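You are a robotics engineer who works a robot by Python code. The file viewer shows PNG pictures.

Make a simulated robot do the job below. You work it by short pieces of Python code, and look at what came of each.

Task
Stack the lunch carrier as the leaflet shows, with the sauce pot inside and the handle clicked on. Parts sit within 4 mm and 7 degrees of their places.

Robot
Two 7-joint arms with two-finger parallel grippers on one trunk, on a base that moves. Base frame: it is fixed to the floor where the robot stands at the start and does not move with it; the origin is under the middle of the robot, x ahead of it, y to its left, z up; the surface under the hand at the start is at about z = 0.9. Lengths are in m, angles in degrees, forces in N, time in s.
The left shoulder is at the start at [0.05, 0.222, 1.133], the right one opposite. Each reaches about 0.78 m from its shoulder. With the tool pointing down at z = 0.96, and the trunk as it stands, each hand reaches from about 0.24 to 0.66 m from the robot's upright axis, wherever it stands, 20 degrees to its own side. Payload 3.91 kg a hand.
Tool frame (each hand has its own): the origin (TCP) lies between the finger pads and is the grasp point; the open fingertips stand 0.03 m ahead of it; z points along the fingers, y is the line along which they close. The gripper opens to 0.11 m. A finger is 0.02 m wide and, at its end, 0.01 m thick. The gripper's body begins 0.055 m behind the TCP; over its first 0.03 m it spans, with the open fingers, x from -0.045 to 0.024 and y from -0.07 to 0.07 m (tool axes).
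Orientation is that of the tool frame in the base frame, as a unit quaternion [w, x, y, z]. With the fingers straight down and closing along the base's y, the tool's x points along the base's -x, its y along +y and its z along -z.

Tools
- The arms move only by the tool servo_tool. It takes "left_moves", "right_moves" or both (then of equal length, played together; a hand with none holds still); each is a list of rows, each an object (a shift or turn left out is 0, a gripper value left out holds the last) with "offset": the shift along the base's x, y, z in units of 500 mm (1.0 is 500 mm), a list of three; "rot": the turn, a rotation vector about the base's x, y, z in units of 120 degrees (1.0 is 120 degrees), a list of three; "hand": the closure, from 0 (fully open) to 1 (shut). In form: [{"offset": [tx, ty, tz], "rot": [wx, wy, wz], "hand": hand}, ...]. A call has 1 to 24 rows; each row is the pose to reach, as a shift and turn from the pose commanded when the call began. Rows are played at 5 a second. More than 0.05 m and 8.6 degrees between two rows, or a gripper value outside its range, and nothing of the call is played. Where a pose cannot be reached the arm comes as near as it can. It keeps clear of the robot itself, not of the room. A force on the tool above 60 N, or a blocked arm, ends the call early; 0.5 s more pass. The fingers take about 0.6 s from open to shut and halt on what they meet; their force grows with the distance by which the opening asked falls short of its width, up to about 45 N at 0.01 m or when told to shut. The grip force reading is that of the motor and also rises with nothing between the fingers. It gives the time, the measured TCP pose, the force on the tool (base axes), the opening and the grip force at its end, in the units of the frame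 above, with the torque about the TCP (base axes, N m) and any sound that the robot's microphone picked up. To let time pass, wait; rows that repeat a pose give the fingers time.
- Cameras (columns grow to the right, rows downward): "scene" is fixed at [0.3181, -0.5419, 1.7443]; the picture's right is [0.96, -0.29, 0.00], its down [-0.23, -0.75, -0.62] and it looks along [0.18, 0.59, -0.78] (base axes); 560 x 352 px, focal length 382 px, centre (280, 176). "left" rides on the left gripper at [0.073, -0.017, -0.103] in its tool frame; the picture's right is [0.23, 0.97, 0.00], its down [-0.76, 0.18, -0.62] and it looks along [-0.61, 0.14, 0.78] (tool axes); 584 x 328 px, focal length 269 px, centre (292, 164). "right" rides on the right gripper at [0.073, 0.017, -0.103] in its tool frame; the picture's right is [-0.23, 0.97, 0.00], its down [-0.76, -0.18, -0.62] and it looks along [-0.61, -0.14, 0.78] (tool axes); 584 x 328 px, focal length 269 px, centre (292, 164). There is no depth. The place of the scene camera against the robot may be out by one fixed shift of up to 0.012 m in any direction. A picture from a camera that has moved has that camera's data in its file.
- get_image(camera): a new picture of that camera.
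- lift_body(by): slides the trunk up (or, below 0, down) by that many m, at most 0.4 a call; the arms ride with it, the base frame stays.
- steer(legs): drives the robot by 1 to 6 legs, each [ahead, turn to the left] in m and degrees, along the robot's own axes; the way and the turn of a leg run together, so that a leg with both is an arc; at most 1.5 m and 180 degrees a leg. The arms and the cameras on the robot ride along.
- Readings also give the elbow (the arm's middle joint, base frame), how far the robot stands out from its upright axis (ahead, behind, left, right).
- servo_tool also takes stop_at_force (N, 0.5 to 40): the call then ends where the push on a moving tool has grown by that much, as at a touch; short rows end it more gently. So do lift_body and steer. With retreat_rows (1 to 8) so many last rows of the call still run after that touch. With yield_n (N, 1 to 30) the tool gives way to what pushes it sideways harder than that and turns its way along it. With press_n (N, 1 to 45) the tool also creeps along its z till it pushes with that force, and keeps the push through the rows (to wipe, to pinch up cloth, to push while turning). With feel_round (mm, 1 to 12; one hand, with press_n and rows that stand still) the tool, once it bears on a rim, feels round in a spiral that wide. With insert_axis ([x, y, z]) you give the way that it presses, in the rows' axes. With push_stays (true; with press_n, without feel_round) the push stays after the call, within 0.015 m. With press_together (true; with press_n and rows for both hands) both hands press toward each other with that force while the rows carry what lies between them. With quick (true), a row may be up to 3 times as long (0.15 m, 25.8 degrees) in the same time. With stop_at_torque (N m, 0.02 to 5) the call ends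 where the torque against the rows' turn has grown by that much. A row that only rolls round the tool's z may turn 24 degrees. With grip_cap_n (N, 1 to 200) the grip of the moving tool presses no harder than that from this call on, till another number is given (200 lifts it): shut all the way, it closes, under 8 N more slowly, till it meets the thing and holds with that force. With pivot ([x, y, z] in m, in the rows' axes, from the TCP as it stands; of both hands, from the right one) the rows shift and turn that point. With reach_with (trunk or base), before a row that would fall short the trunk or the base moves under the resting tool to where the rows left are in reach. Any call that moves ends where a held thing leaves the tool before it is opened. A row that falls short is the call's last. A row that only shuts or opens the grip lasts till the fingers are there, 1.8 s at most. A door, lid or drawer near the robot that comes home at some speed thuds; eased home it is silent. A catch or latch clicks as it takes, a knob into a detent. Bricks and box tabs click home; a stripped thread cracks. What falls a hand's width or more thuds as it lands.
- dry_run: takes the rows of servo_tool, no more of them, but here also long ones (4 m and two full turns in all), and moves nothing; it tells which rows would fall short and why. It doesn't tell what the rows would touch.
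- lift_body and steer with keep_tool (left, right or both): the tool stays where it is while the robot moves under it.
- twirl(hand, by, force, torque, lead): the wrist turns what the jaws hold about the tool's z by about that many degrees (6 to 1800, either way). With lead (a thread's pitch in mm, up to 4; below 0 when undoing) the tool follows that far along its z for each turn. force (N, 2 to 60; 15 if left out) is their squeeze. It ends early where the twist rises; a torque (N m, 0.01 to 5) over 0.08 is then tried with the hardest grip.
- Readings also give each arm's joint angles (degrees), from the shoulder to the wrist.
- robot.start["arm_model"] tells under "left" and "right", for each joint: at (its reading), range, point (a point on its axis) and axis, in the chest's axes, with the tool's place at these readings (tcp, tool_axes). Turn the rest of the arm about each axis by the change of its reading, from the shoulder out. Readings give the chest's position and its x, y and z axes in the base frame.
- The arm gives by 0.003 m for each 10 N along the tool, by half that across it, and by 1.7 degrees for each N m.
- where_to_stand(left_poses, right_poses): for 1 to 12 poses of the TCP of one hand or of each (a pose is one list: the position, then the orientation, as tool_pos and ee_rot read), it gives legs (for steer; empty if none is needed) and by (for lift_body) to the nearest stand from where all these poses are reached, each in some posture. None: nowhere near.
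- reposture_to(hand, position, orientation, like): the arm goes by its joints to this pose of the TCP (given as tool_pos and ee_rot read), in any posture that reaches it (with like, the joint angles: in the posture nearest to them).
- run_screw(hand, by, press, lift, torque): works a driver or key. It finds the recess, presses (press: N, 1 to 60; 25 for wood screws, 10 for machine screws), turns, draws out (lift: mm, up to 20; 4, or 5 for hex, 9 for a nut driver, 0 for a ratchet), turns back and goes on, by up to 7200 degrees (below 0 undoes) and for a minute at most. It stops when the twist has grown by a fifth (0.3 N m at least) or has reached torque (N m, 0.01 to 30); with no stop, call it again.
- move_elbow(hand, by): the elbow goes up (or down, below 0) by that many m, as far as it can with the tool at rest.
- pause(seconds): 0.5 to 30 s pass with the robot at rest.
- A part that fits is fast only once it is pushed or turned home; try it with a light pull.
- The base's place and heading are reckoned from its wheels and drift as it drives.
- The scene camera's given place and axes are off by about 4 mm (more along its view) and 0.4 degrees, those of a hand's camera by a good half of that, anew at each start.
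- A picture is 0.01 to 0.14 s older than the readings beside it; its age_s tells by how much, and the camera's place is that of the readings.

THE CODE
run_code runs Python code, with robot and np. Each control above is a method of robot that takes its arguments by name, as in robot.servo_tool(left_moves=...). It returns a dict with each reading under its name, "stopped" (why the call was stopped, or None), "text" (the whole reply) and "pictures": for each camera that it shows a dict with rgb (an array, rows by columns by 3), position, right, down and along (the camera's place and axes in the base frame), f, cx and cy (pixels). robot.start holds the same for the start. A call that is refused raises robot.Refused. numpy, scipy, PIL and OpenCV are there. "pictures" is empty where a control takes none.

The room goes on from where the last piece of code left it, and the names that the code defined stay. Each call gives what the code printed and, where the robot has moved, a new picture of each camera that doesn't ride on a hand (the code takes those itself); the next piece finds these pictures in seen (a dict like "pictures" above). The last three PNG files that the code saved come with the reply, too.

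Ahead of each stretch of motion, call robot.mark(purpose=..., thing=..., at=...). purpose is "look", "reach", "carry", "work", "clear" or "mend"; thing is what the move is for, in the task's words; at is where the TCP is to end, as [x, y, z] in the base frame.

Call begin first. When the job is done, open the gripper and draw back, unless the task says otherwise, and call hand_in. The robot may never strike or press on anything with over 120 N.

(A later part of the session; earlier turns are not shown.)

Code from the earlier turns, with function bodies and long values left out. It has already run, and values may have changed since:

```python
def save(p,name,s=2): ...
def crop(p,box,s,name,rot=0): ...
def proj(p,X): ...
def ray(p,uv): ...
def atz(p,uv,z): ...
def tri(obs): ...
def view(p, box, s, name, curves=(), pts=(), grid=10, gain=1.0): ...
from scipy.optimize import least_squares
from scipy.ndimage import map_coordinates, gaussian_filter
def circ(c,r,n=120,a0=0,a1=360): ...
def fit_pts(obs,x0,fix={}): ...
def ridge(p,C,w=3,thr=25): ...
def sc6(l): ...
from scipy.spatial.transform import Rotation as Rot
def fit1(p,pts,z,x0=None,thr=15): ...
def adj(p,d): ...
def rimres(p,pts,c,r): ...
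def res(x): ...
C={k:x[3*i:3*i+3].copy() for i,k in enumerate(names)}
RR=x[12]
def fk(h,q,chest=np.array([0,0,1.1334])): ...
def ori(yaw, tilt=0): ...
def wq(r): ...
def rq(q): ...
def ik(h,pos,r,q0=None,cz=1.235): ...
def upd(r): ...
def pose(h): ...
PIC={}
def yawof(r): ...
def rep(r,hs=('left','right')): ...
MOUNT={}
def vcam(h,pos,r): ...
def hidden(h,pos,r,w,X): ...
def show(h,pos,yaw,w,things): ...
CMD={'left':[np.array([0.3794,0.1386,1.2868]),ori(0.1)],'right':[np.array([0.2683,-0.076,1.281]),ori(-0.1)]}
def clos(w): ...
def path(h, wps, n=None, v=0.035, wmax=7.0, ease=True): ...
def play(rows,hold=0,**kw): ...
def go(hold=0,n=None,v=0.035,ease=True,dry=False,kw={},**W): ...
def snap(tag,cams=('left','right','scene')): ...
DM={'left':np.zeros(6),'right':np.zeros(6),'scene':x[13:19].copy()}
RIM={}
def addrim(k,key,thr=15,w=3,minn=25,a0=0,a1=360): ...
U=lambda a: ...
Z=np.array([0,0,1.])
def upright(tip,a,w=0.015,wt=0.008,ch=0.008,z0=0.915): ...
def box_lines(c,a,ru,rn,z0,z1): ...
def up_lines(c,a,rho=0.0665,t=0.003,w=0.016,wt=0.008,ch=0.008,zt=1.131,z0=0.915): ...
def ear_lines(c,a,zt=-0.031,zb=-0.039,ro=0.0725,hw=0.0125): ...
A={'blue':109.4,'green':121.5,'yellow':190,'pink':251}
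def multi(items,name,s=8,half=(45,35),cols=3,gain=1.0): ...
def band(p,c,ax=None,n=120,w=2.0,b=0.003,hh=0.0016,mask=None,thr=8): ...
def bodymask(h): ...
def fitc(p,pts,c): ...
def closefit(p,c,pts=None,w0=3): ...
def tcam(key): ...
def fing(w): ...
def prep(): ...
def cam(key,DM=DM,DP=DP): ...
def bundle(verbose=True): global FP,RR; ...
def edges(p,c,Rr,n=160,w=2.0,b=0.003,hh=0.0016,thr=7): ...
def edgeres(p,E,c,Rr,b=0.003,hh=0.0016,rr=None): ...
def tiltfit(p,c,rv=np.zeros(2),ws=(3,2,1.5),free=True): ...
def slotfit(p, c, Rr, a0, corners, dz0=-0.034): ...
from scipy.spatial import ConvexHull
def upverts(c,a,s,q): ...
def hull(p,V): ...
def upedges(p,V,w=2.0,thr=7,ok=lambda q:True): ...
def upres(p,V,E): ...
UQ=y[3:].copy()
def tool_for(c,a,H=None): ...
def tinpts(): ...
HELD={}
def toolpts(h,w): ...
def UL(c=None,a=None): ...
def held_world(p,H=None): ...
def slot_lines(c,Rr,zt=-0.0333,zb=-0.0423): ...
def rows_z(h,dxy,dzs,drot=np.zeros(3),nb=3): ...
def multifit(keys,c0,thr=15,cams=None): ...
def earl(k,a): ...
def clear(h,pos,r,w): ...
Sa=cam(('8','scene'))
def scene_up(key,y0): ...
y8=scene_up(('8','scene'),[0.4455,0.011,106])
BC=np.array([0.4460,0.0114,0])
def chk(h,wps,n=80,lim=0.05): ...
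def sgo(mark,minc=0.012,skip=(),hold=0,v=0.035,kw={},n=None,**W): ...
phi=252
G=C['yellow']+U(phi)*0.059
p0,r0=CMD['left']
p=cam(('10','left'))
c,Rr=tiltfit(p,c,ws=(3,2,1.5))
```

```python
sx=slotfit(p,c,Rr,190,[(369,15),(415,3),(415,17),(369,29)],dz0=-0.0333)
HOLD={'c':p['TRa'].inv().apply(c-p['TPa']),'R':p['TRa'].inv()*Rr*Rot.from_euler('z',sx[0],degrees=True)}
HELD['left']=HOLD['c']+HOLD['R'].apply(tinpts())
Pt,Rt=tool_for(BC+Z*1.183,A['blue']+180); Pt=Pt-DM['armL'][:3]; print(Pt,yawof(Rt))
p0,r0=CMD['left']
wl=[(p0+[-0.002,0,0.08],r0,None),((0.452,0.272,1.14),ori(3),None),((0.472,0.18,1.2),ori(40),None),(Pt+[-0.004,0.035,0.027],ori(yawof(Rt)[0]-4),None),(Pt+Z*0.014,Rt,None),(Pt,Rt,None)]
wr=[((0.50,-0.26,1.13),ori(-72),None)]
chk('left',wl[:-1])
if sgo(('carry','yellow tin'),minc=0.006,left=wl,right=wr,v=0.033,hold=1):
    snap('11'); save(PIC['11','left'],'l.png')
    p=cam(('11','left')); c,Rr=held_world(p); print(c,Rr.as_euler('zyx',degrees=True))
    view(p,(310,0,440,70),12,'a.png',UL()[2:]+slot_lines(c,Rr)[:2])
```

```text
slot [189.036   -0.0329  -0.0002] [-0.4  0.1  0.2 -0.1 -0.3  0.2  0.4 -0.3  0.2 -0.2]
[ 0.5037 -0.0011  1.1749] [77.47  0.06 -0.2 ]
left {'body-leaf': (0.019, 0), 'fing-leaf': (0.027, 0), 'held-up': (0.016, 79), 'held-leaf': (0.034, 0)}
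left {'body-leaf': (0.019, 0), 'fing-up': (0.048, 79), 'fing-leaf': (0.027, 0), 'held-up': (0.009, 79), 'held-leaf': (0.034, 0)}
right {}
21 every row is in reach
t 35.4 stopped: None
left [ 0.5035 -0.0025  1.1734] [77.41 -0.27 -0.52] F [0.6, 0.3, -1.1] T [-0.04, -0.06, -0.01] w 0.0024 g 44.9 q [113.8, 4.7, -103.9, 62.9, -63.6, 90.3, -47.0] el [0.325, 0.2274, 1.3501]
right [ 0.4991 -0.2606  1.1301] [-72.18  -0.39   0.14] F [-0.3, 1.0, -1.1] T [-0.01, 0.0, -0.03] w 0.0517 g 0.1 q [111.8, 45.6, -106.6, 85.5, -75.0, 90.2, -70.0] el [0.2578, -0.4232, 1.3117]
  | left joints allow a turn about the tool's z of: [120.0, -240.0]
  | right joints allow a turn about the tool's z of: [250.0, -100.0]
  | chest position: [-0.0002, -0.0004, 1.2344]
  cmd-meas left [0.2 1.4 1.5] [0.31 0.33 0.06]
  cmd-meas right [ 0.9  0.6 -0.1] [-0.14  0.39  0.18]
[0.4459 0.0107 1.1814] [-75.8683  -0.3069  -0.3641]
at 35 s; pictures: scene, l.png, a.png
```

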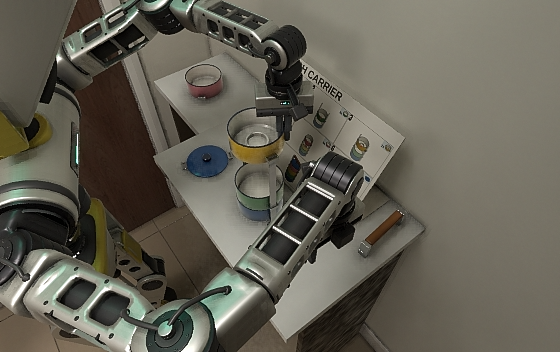

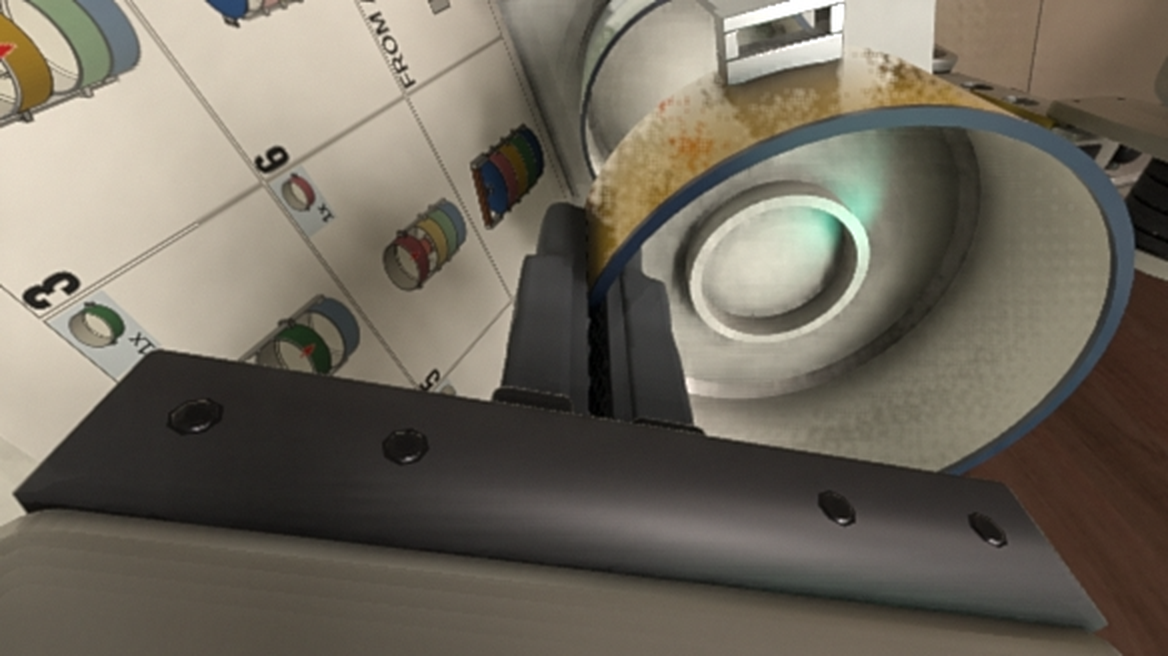

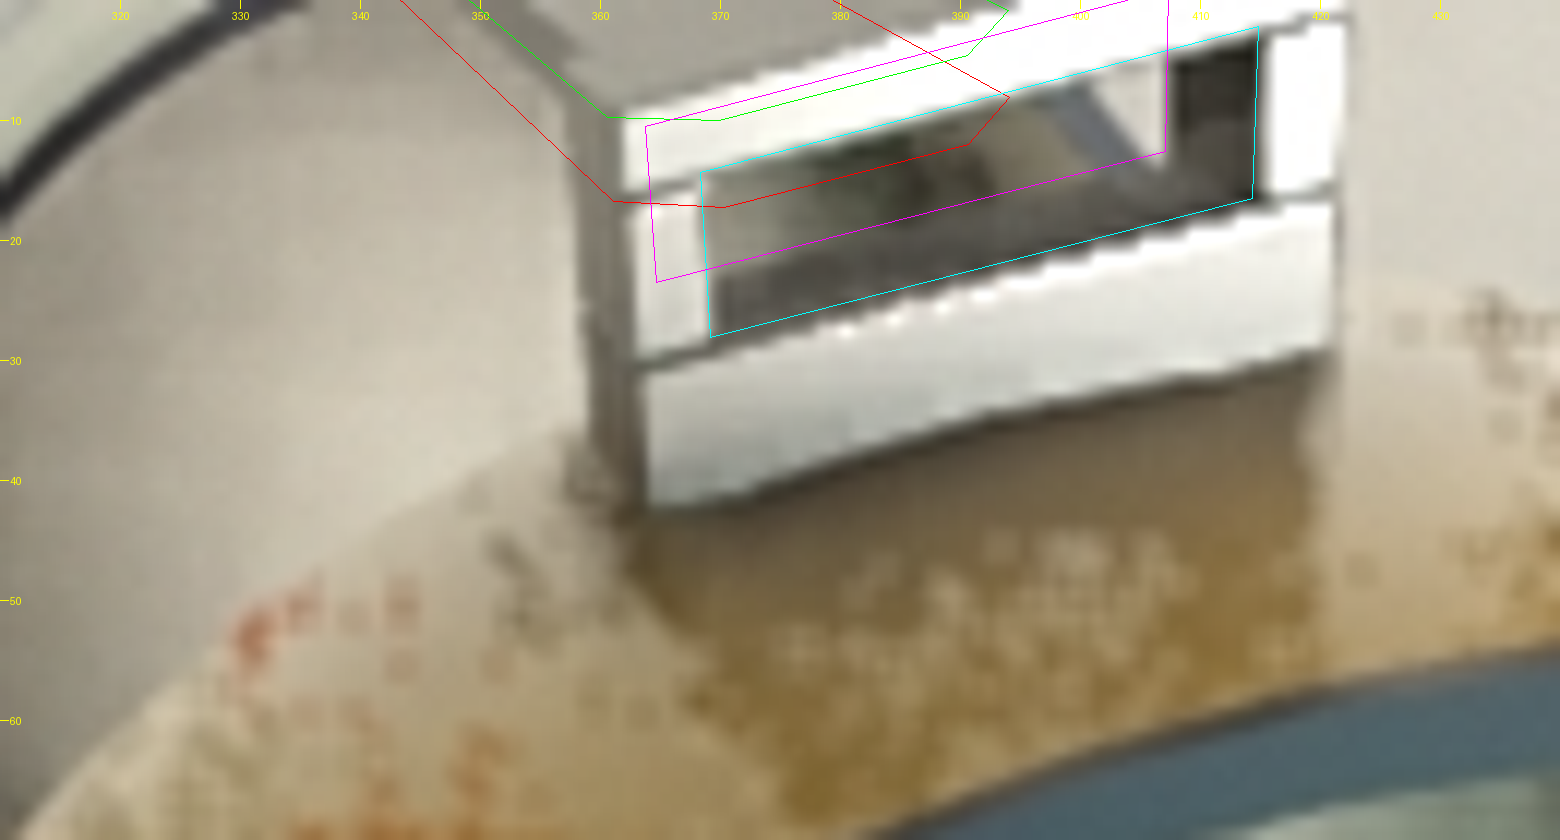

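```python
view(p,(325,0,425,36),16,'a.png',gain=1.6)
cg=np.array([0.4464,0.0110,1.005])
view(p,(275,0,425,110),10,'b.png',[circ(cg,RR),circ(BC+Z*0.9533,0.060)]+UL()[2:])
Sa=cam(('11','scene'))
view(Sa,(220,100,305,225),11,'c.png',UL()+slot_lines(c,Rr)[:2]+[circ(c,RR)],gain=1.3)
multifit([('11','scene')],c); multifit([('11','scene')],cg); scene_up(('11','scene'),[*BC[:2],A['blue']])
```

```text
[0.4474 0.0152 1.1771] [119] 0.12
[0.4461 0.0082 1.0079] [109] 0.16
[  0.4455   0.0115 104.3863] [8, 10]
at 35 s; pictures: a.png, b.png, c.png
```

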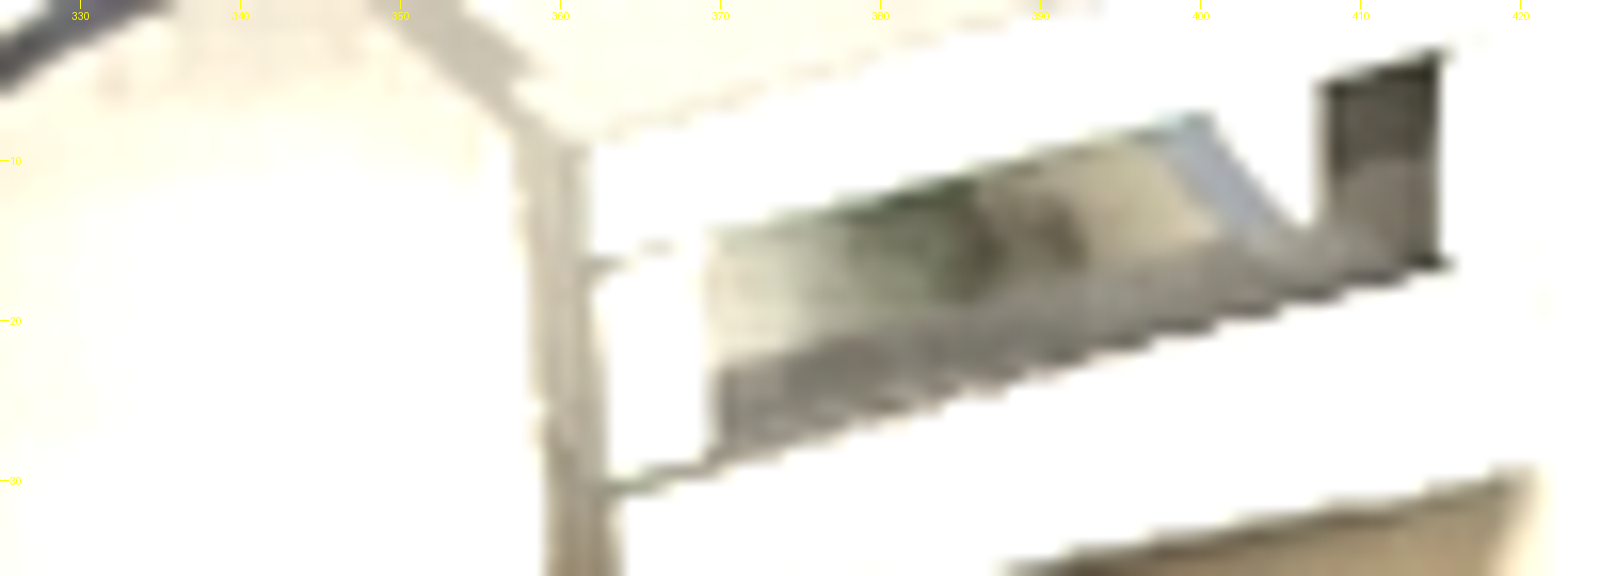

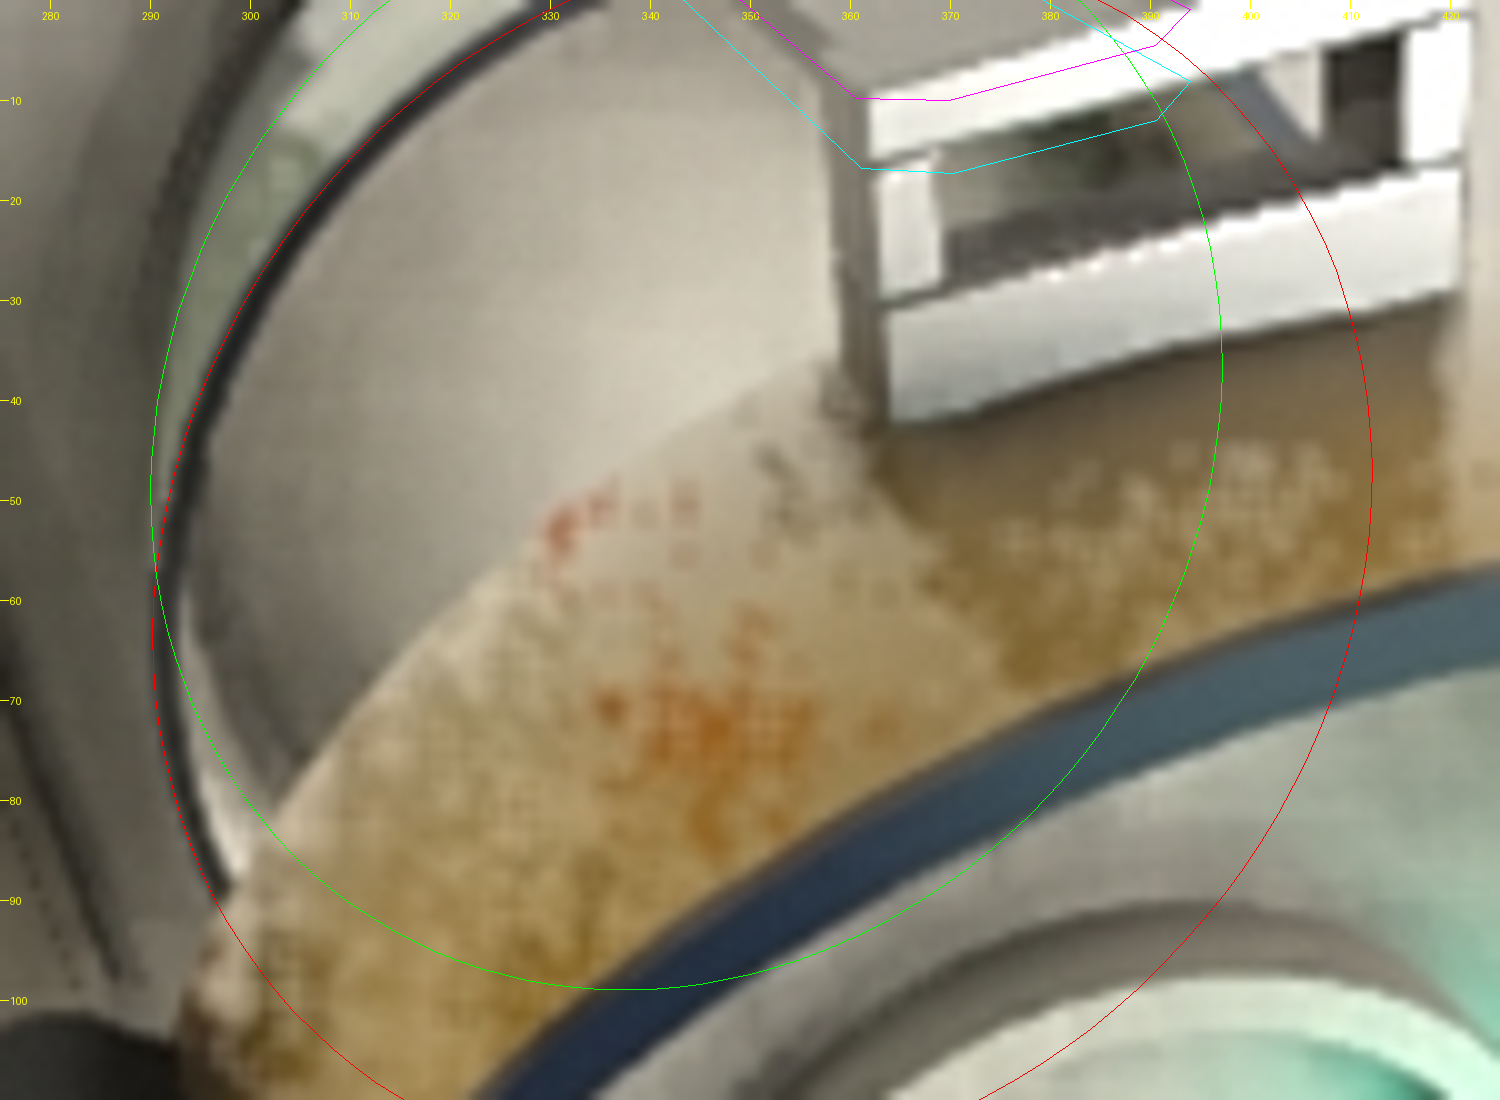

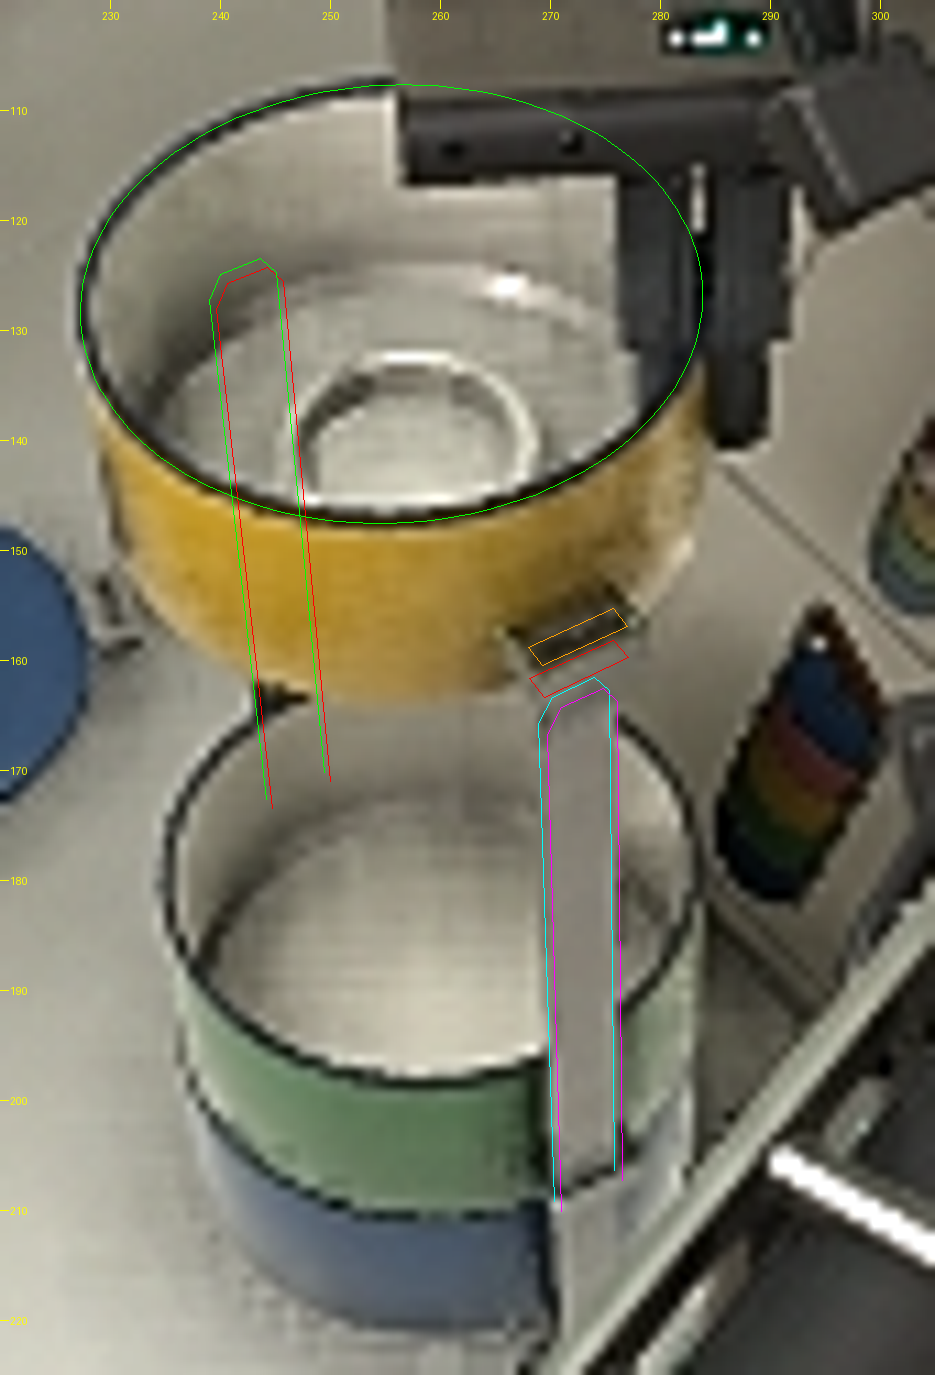

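```python
d=-0.0006*U(A['blue'])-0.0006*U(A['blue']-90)
robot.mark(purpose='carry',thing='yellow tin',at=[0.503,-0.002,1.048])
r=play({'left':rows_z('left',d[:2],[0.0015,0.003,0.005,0.007,0.009,0.011,0.013,0.015,0.018,0.022,0.027,0.032],drot=[0.15,0.15,0])},stop_at_force=2.5)
snap('12')
p=cam(('12','left')); c,Rr=held_world(p); print(c,Rr.as_euler('zyx',degrees=True))
view(p,(310,0,440,70),12,'a.png',UL()[2:]+slot_lines(c,Rr)[:2])
view(cam(('12','scene')),(220,100,305,225),10,'c.png',UL()+slot_lines(c,Rr)[:2]+[circ(c,RR)],gain=1.3)
```

```text
t 38.2 stopped: None
left [ 0.503  -0.0034  1.1434] [77.34  0.13 -0.39] F [0.3, -0.9, -2.0] T [0.0, -0.11, 0.02] w 0.0024 g 45.3 q [111.0, 5.1, -105.1, 65.2, -65.3, 87.3, -45.8] el [0.3313, 0.2305, 1.3368]
  | left joints allow a turn about the tool's z of: [130.0, -230.0]
  | chest position: [-0.0001, -0.0002, 1.2344]
  cmd-meas left [ 0.3  1.6 -0.5] [0.34 0.08 0.13]
[0.4452 0.0091 1.1511] [-75.908    0.0676  -0.2166]
at 38 s; pictures: scene, a.png, c.png
```

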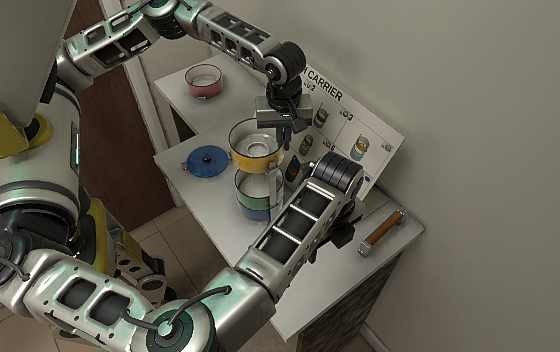

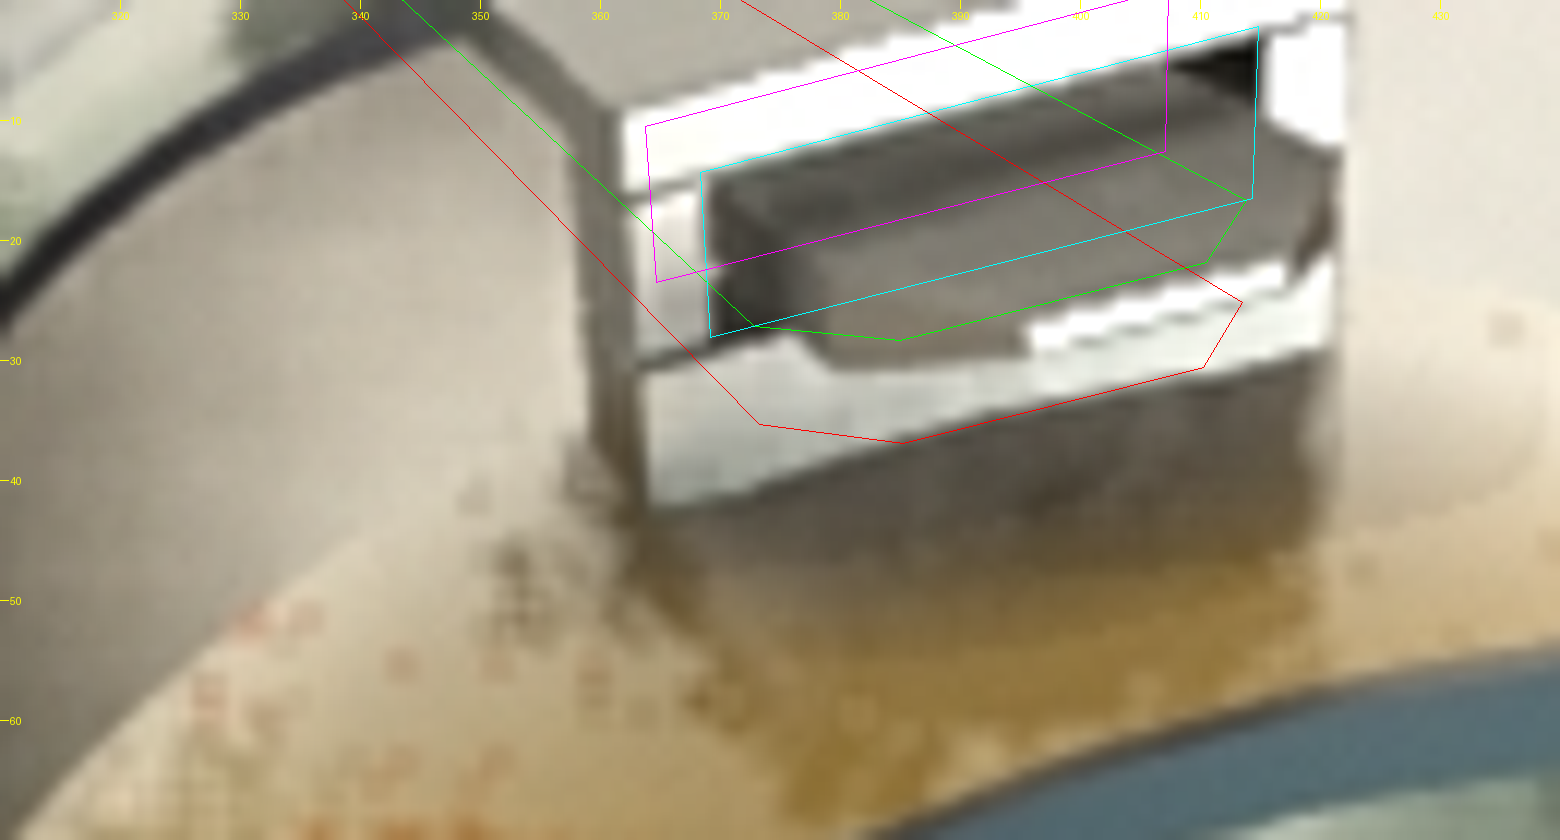

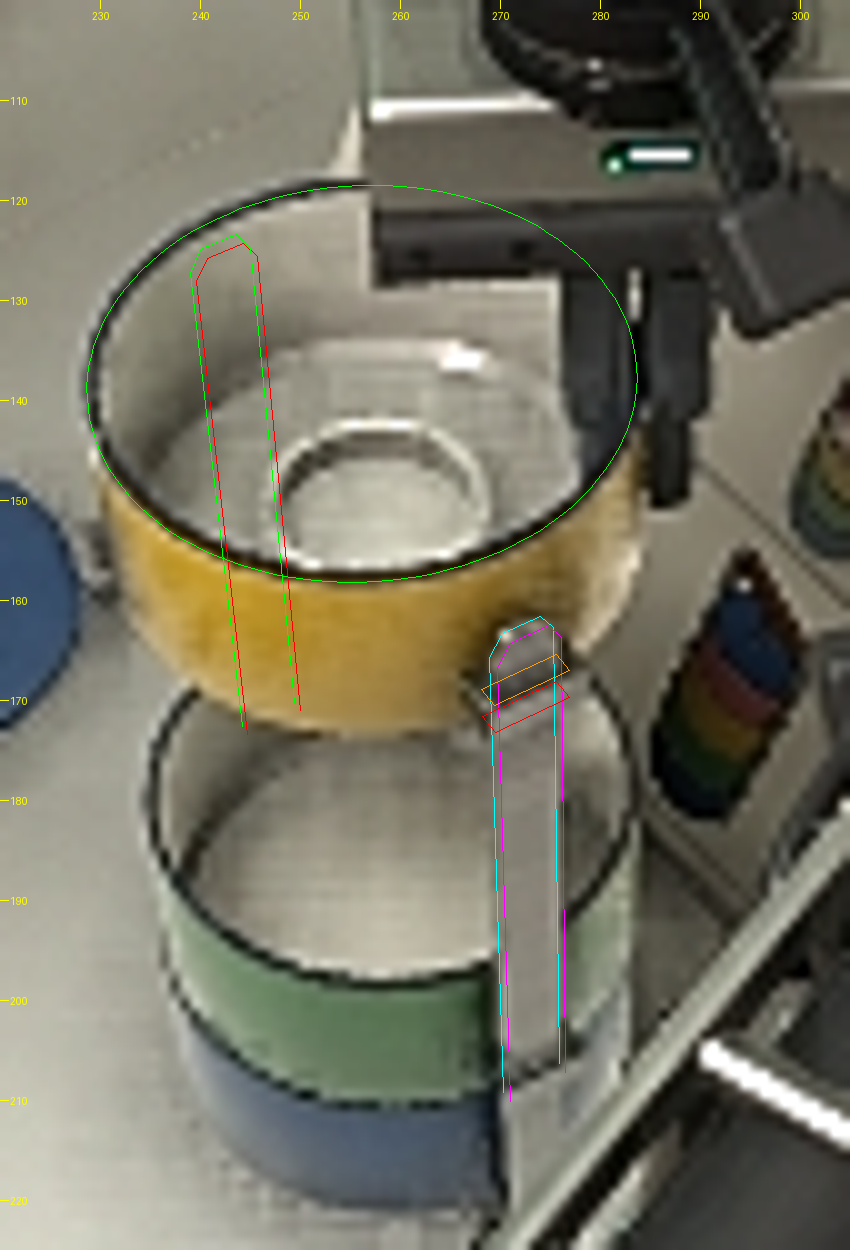

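```python
dzs=list(np.linspace(0.008,0.080,8))+[0.085,0.088,0.090,0.092,0.094,0.096,0.098,0.100,0.102]
r=play({'left':rows_z('left',[0,0.0003],dzs)},stop_at_force=4)
snap('13')
p=cam(('13','left')); c,Rr=held_world(p); print(c,Rr.as_euler('zyx',degrees=True))
save(PIC['13','left'],'l.png')
view(cam(('13','scene')),(220,115,305,225),10,'c.png',UL()+[circ(c,RR)],gain=1.3)
multifit([('13','scene')],c)
```

```text
t 43.2 stopped: stopped in row 14 (left hand): the force on the tool changed by as much as was asked; the commanded pose now lies on the row's line, as far along as the tool got
left [ 0.5038 -0.0017  1.0494] [77.34  0.13 -0.39] F [-0.1, 0.6, -2.4] T [-0.03, -0.13, 0.01] w 0.0024 g 44.7 q [103.5, 5.3, -110.6, 68.9, -69.8, 77.2, -43.8] el [0.3382, 0.2314, 1.2955]
  | left joints allow a turn about the tool's z of: [130.0, -230.0]
  | chest position: [0.0005, -0.0003, 1.2329]
  | stopped in row 14 (left hand): the force on the tool changed by as much as was asked; the commanded pose now lies on the row's line, as far along as the tool got
  cmd-meas left [0. 0. 0.] [0. 0. 0.]
[0.4457 0.0103 1.0582] [-75.8863   0.0612  -0.1635]
[0.4473 0.0143 1.0541] [101] 0.15
at 43 s; pictures: scene, l.png, c.png
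```

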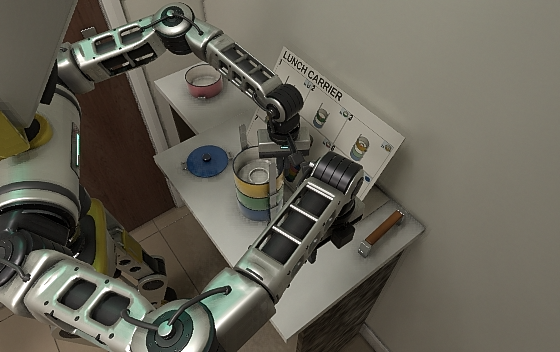

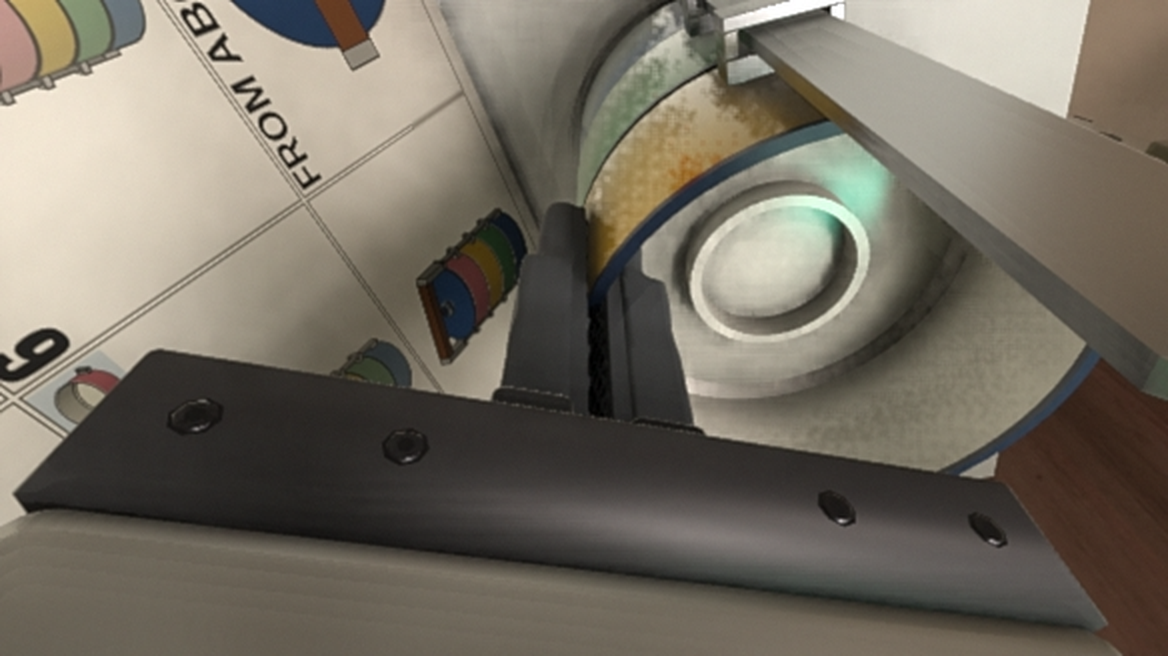

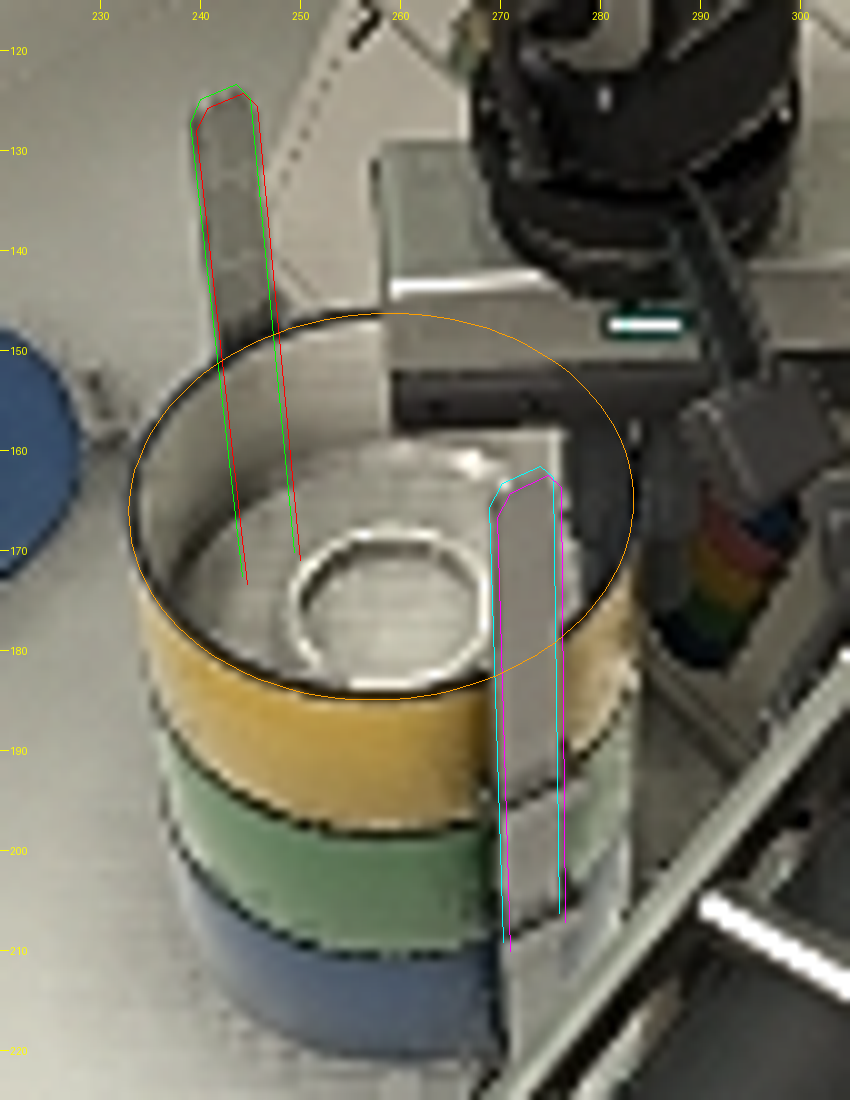

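```python
def hullres(p,pts,V):
    uv=proj(p,V); H=ConvexHull(uv); return (np.array(pts)@H.equations[:,:2].T+H.equations[:,2]).max(1)
def red_edge(p,X,r=0.021):
    a=p['rgb'].astype(float); s=(a[...,0]-a[...,1])/(a[...,0]+a[...,1]+20)
    uv=proj(p,circ(X,r,60)); c0=uv.mean(0); ref=map_coordinates(s,[[c0[1]-.5],[c0[0]-.5]],order=1)[0]; out=[]
    g=a[...,1]
    for q in uv:
        t=np.linspace(0.6,1.4,81); P_=c0+np.outer(t,q-c0); v=map_coordinates(s,[P_[:,1]-.5,P_[:,0]-.5],order=1); gg=map_coordinates(g,[P_[:,1]-.5,P_[:,0]-.5],order=1)
        i=np.argmax(v<ref*0.35)
        if 8<i<72 and gg[min(i+8,80)]>80: out.append(P_[i])
    return np.array(out)
keys=[('0','scene'),('1','right'),('2','right'),('2','left'),('1','left'),('5','right')]
y=np.array([0.533,-0.0885,0.932,0.021,0.004]); cs=[cam(k) for k in keys]
EE=[red_edge(p,y[:3]) for p in cs]
mkV=lambda y:np.vstack([circ(y[:3],y[3],48),circ(y[:3]-Z*y[4],y[3],48)])
s=least_squares(lambda y:np.concatenate([hullres(p,E,mkV(y)) for p,E in zip(cs,EE)]),y,loss='cauchy',f_scale=0.4,x_scale=0.001); y=s.x; print(y,np.median(abs(s.fun)))
POT=y.copy()
multi([(k,y[:3],[circ(y[:3],y[3]),circ(y[:3]-Z*y[4],y[3]),circ([y[0],y[1],0.902],0.020)]) for k in keys],'a.png',s=10,half=(24,24))
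```

```text
[ 0.5331 -0.0879  0.9336  0.0221  0.005 ] 0.11167727406831318
at 43 s; pictures: a.png
```

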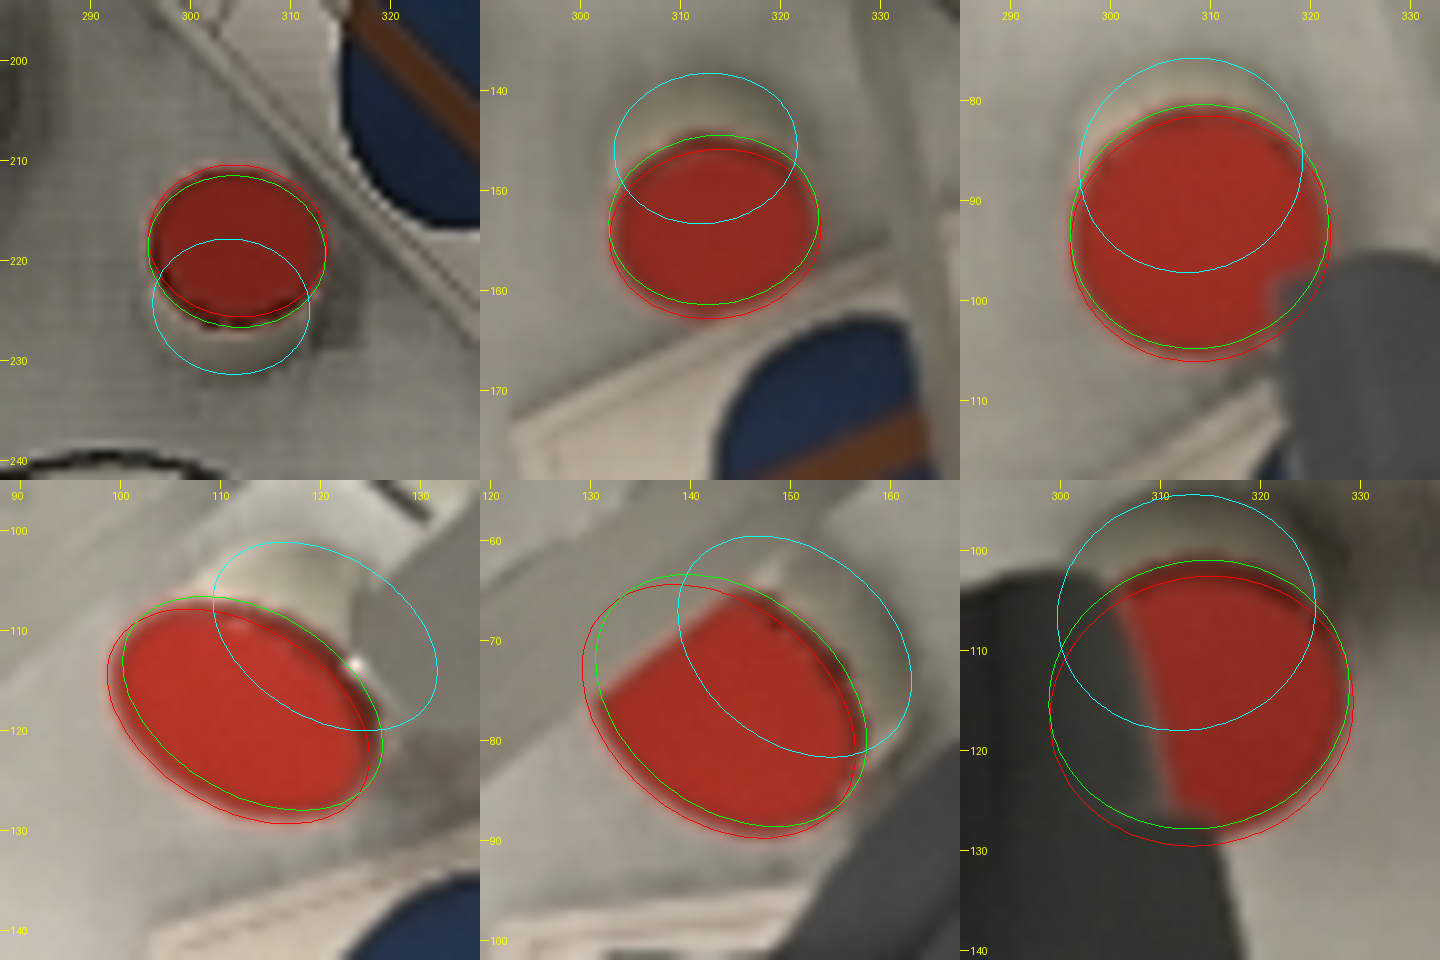

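```python
HELD.clear()
p0,r0=CMD['left']
robot.mark(purpose='clear',thing='yellow tin',at=[0.45,0.49,1.08])
go(left=[(p0-Z*0.0007,r0,clos(0.024))],n=2)
p0,r0=CMD['left']
wl=[(p0+Z*0.06,r0,None),(p0+[0.003,0.006,0.125],r0,None),((0.505,0.07,1.195),r0,None),((0.48,0.28,1.17),ori(78),clos(0.03)),((0.452,0.49,1.07),ori(78),None)]
if sgo(('clear','yellow tin'),left=wl,v=0.04):
    snap('14'); save(PIC['14','left'],'l.png')
for yw in(-60,-70,-80,-90): print(yw,{k:round(float(v),3) for k,v in clear('right',np.r_[POT[:2],0.946],ori(yw),0.054).items() if v<0.05})
for yw in(-100,-108,-115,-125): print(yw,{k:round(float(v),3) for k,v in clear('right',np.r_[BC[:2],1.05],ori(yw),0.054).items() if v<0.05})
view(cam(('14','scene')),(220,115,325,240),10,'c.png',UL()+[circ(BC+Z*1.057,RR)],gain=1.3)
```

```text
t 44.2 stopped: None
left [ 0.5038 -0.0032  1.0497] [77.34 -0.04 -0.41] F [1.1, 0.6, 0.0] T [0.0, -0.01, -0.02] w 0.0235 g 0.0 q [103.4, 5.2, -110.6, 68.9, -69.9, 77.1, -43.6] el [0.341, 0.2318, 1.2972]
  | left joints allow a turn about the tool's z of: [130.0, -230.0]
  | chest position: [0.0004, -0.0003, 1.233]
  cmd-meas left [ 0.   1.5 -1. ] [ 0.02  0.16 -0.  ]
left {'body-up': (0.021, 5), 'body-wall': (0.037, 79), 'fing-up': (0.043, 10), 'cam-up': (0.018, 0)}
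19 every row is in reach
t 48.5 stopped: None
left [0.4508 0.4888 1.0716] [78.39 -0.09  0.07] F [-0.3, 0.4, -0.4] T [-0.03, -0.02, 0.01] w 0.0297 g 0.1 q [114.1, 69.9, -117.4, 77.3, -81.3, 87.3, -96.4] el [0.1619, 0.4978, 1.2707]
  | left joints allow a turn about the tool's z of: [70.0, -270.0]
  | chest position: [0.0006, 0.0003, 1.2304]
  cmd-meas left [ 1.2  1.2 -1.6] [-0.07  0.09 -0.39]
-60 {'body-up': 0.037, 'body-leaf': 0.02, 'fing-up': 0.049, 'fing-leaf': 0.009, 'cam-up': 0.031}
-70 {'body-up': 0.03, 'body-leaf': 0.026, 'fing-up': 0.041, 'fing-leaf': 0.01, 'cam-up': 0.042}
-80 {'body-up': 0.02, 'body-leaf': 0.024, 'fing-up': 0.033, 'fing-leaf': 0.009}
-90 {'body-up': 0.008, 'body-leaf': 0.023, 'fing-up': 0.026, 'fing-leaf': 0.009, 'cam-leaf': 0.042}
-100 {'body-up': 0.012, 'fing-up': 0.044, 'cam-up': 0.015}
-108 {'body-up': 0.007, 'fing-up': 0.039, 'cam-up': 0.024}
-115 {'body-up': 0.002, 'fing-up': 0.033, 'cam-up': 0.031}
-125 {'body-up': 0.0, 'fing-up': 0.025, 'cam-up': 0.04}
at 48 s; pictures: scene, l.png, c.png
```

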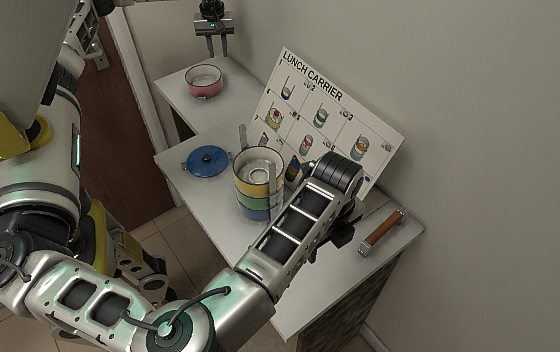

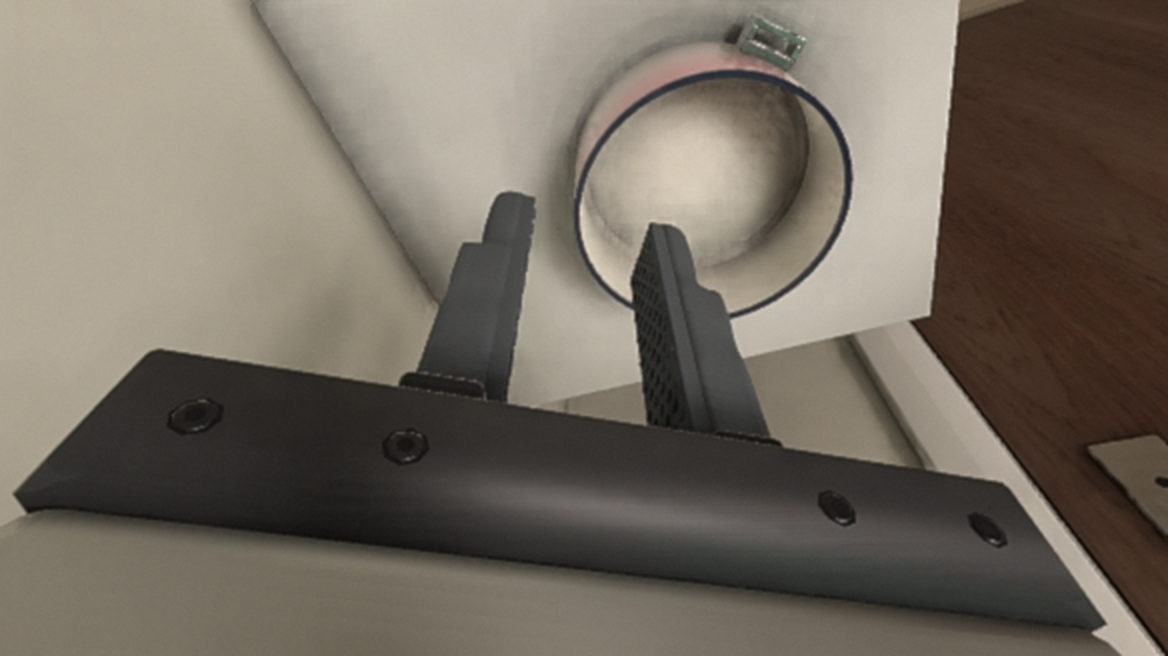

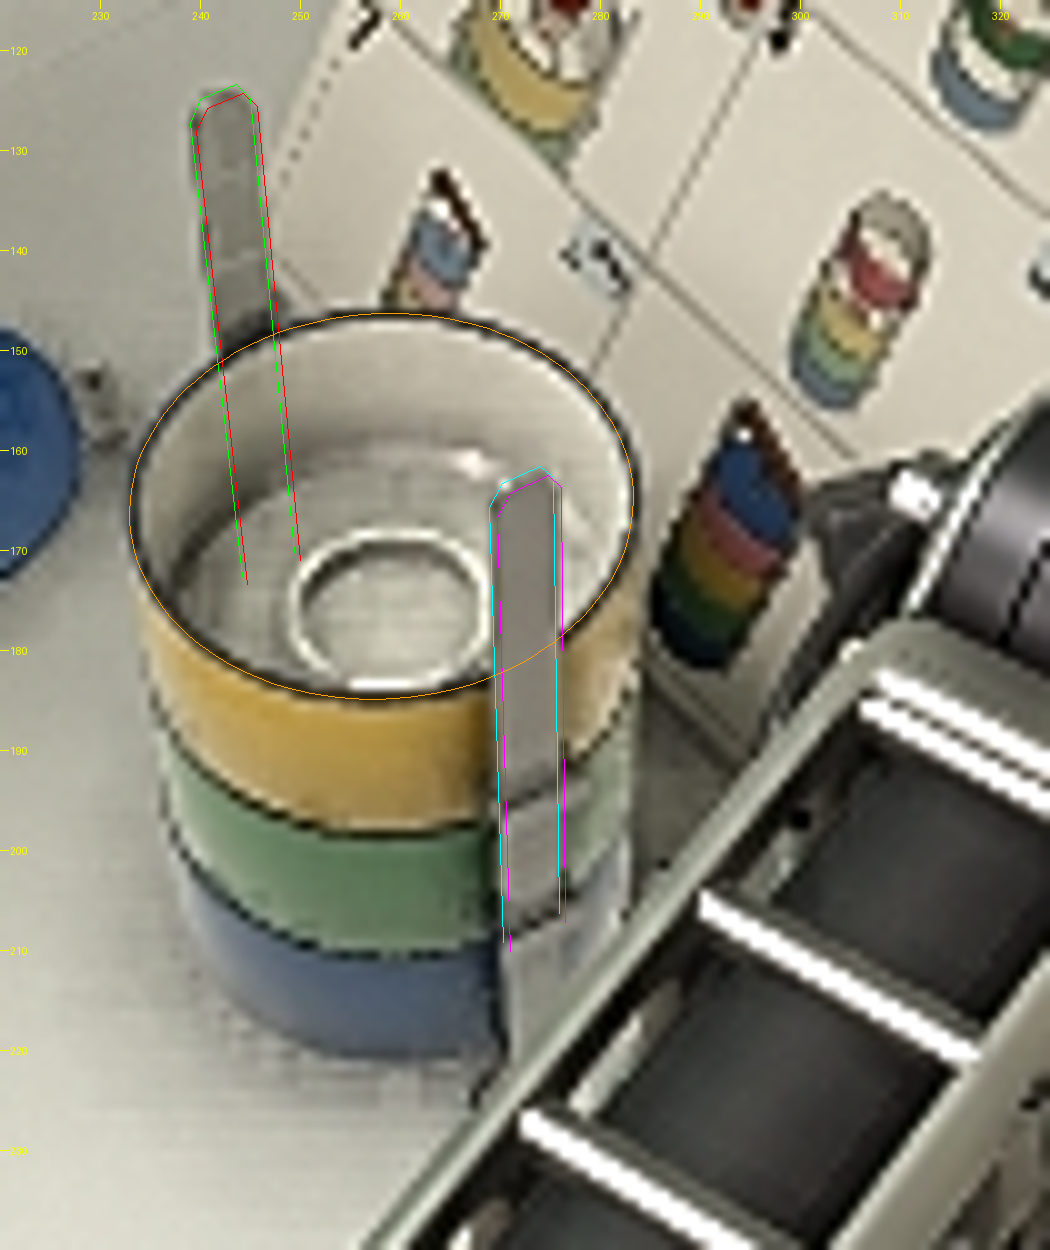

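```python
ZS=1.058
_clear=clear
def clear(h,pos,r,w):
    o=_clear(h,pos,r,w)
    for k,pts in toolpts(h,w).items():
        W=pos+r.apply(pts); d=np.linalg.norm((W-BC)[:,:2],axis=1)
        o[k+'-tin']=np.hypot(np.maximum(abs(d-0.059)-0.0015,0),np.maximum(W[:,2]-ZS,0)).min()
    return o
G=np.r_[POT[:2],0.9465]
wr=[((0.527,-0.15,1.085),ori(-78),clos(0.053)),(G+[0,-0.004,0.05],ori(-80),None),(G,ori(-80),None)]
if sgo(('reach','sauce pot'),minc=0.008,right=wr,v=0.028):
    snap('15',['right']); save(PIC['15','right'],'r.png')
    p=cam(('15','right'))
    view(p,(200,60,390,220),7,'a.png',[circ(POT[:3],0.021),circ(POT[:3]-Z*0.005,0.021),circ([POT[0],POT[1],0.902],0.020)])
```

```text
right {'body-up': (0.02, 79), 'body-leaf': (0.024, 79), 'fing-up': (0.033, 73), 'fing-leaf': (0.01, 79), 'cam-up': (0.042, 43), 'body-tin': (0.028, 77), 'fing-tin': (0.042, 79), 'cam-tin': (0.004, 69)}
12 every row is in reach
NOT RUN
at 48 s; pictures: scene
```

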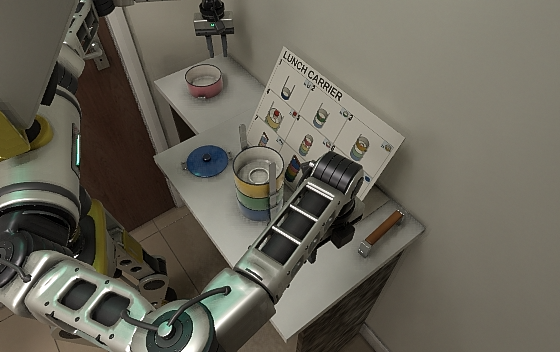

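```python
def cambox(h,hw=0.014,hh=0.014,d0=0.002,d1=-0.026):
    m=MOUNT[h]; return np.array([m['position']+m['right']*i*hw+m['down']*j*hh+m['along']*k for k in(d0,d1) for i,j in[(-1,-1),(1,-1),(1,1),(-1,1),(-1,-1)]])
def tobase(key,V): p=cam(key); return p['TPa']+p['TRa'].apply(V)
def bodybox(): return [np.array([[x,y,z] for x,y in[(-0.024,-0.048),(0.024,-0.048),(0.024,0.048),(-0.024,0.048),(-0.024,-0.048)]]) for z in(-0.055,-0.085)]
it=[]
for k,h in[(('7','left'),'right'),(('12','scene'),'left'),(('0','scene'),'right'),(('0','scene'),'left'),(('13','scene'),'left'),(('14','scene'),'left')]:
    V=tobase((k[0],h),cambox(h)); it.append((k,tobase((k[0],h),np.array([0.04,0,-0.1])),[V[:5],V[5:]]+[tobase((k[0],h),b) for b in bodybox()]))
multi(it,'a.png',s=6,half=(44,44),gain=1.6)
```

```text
at 48 s; pictures: a.png
```

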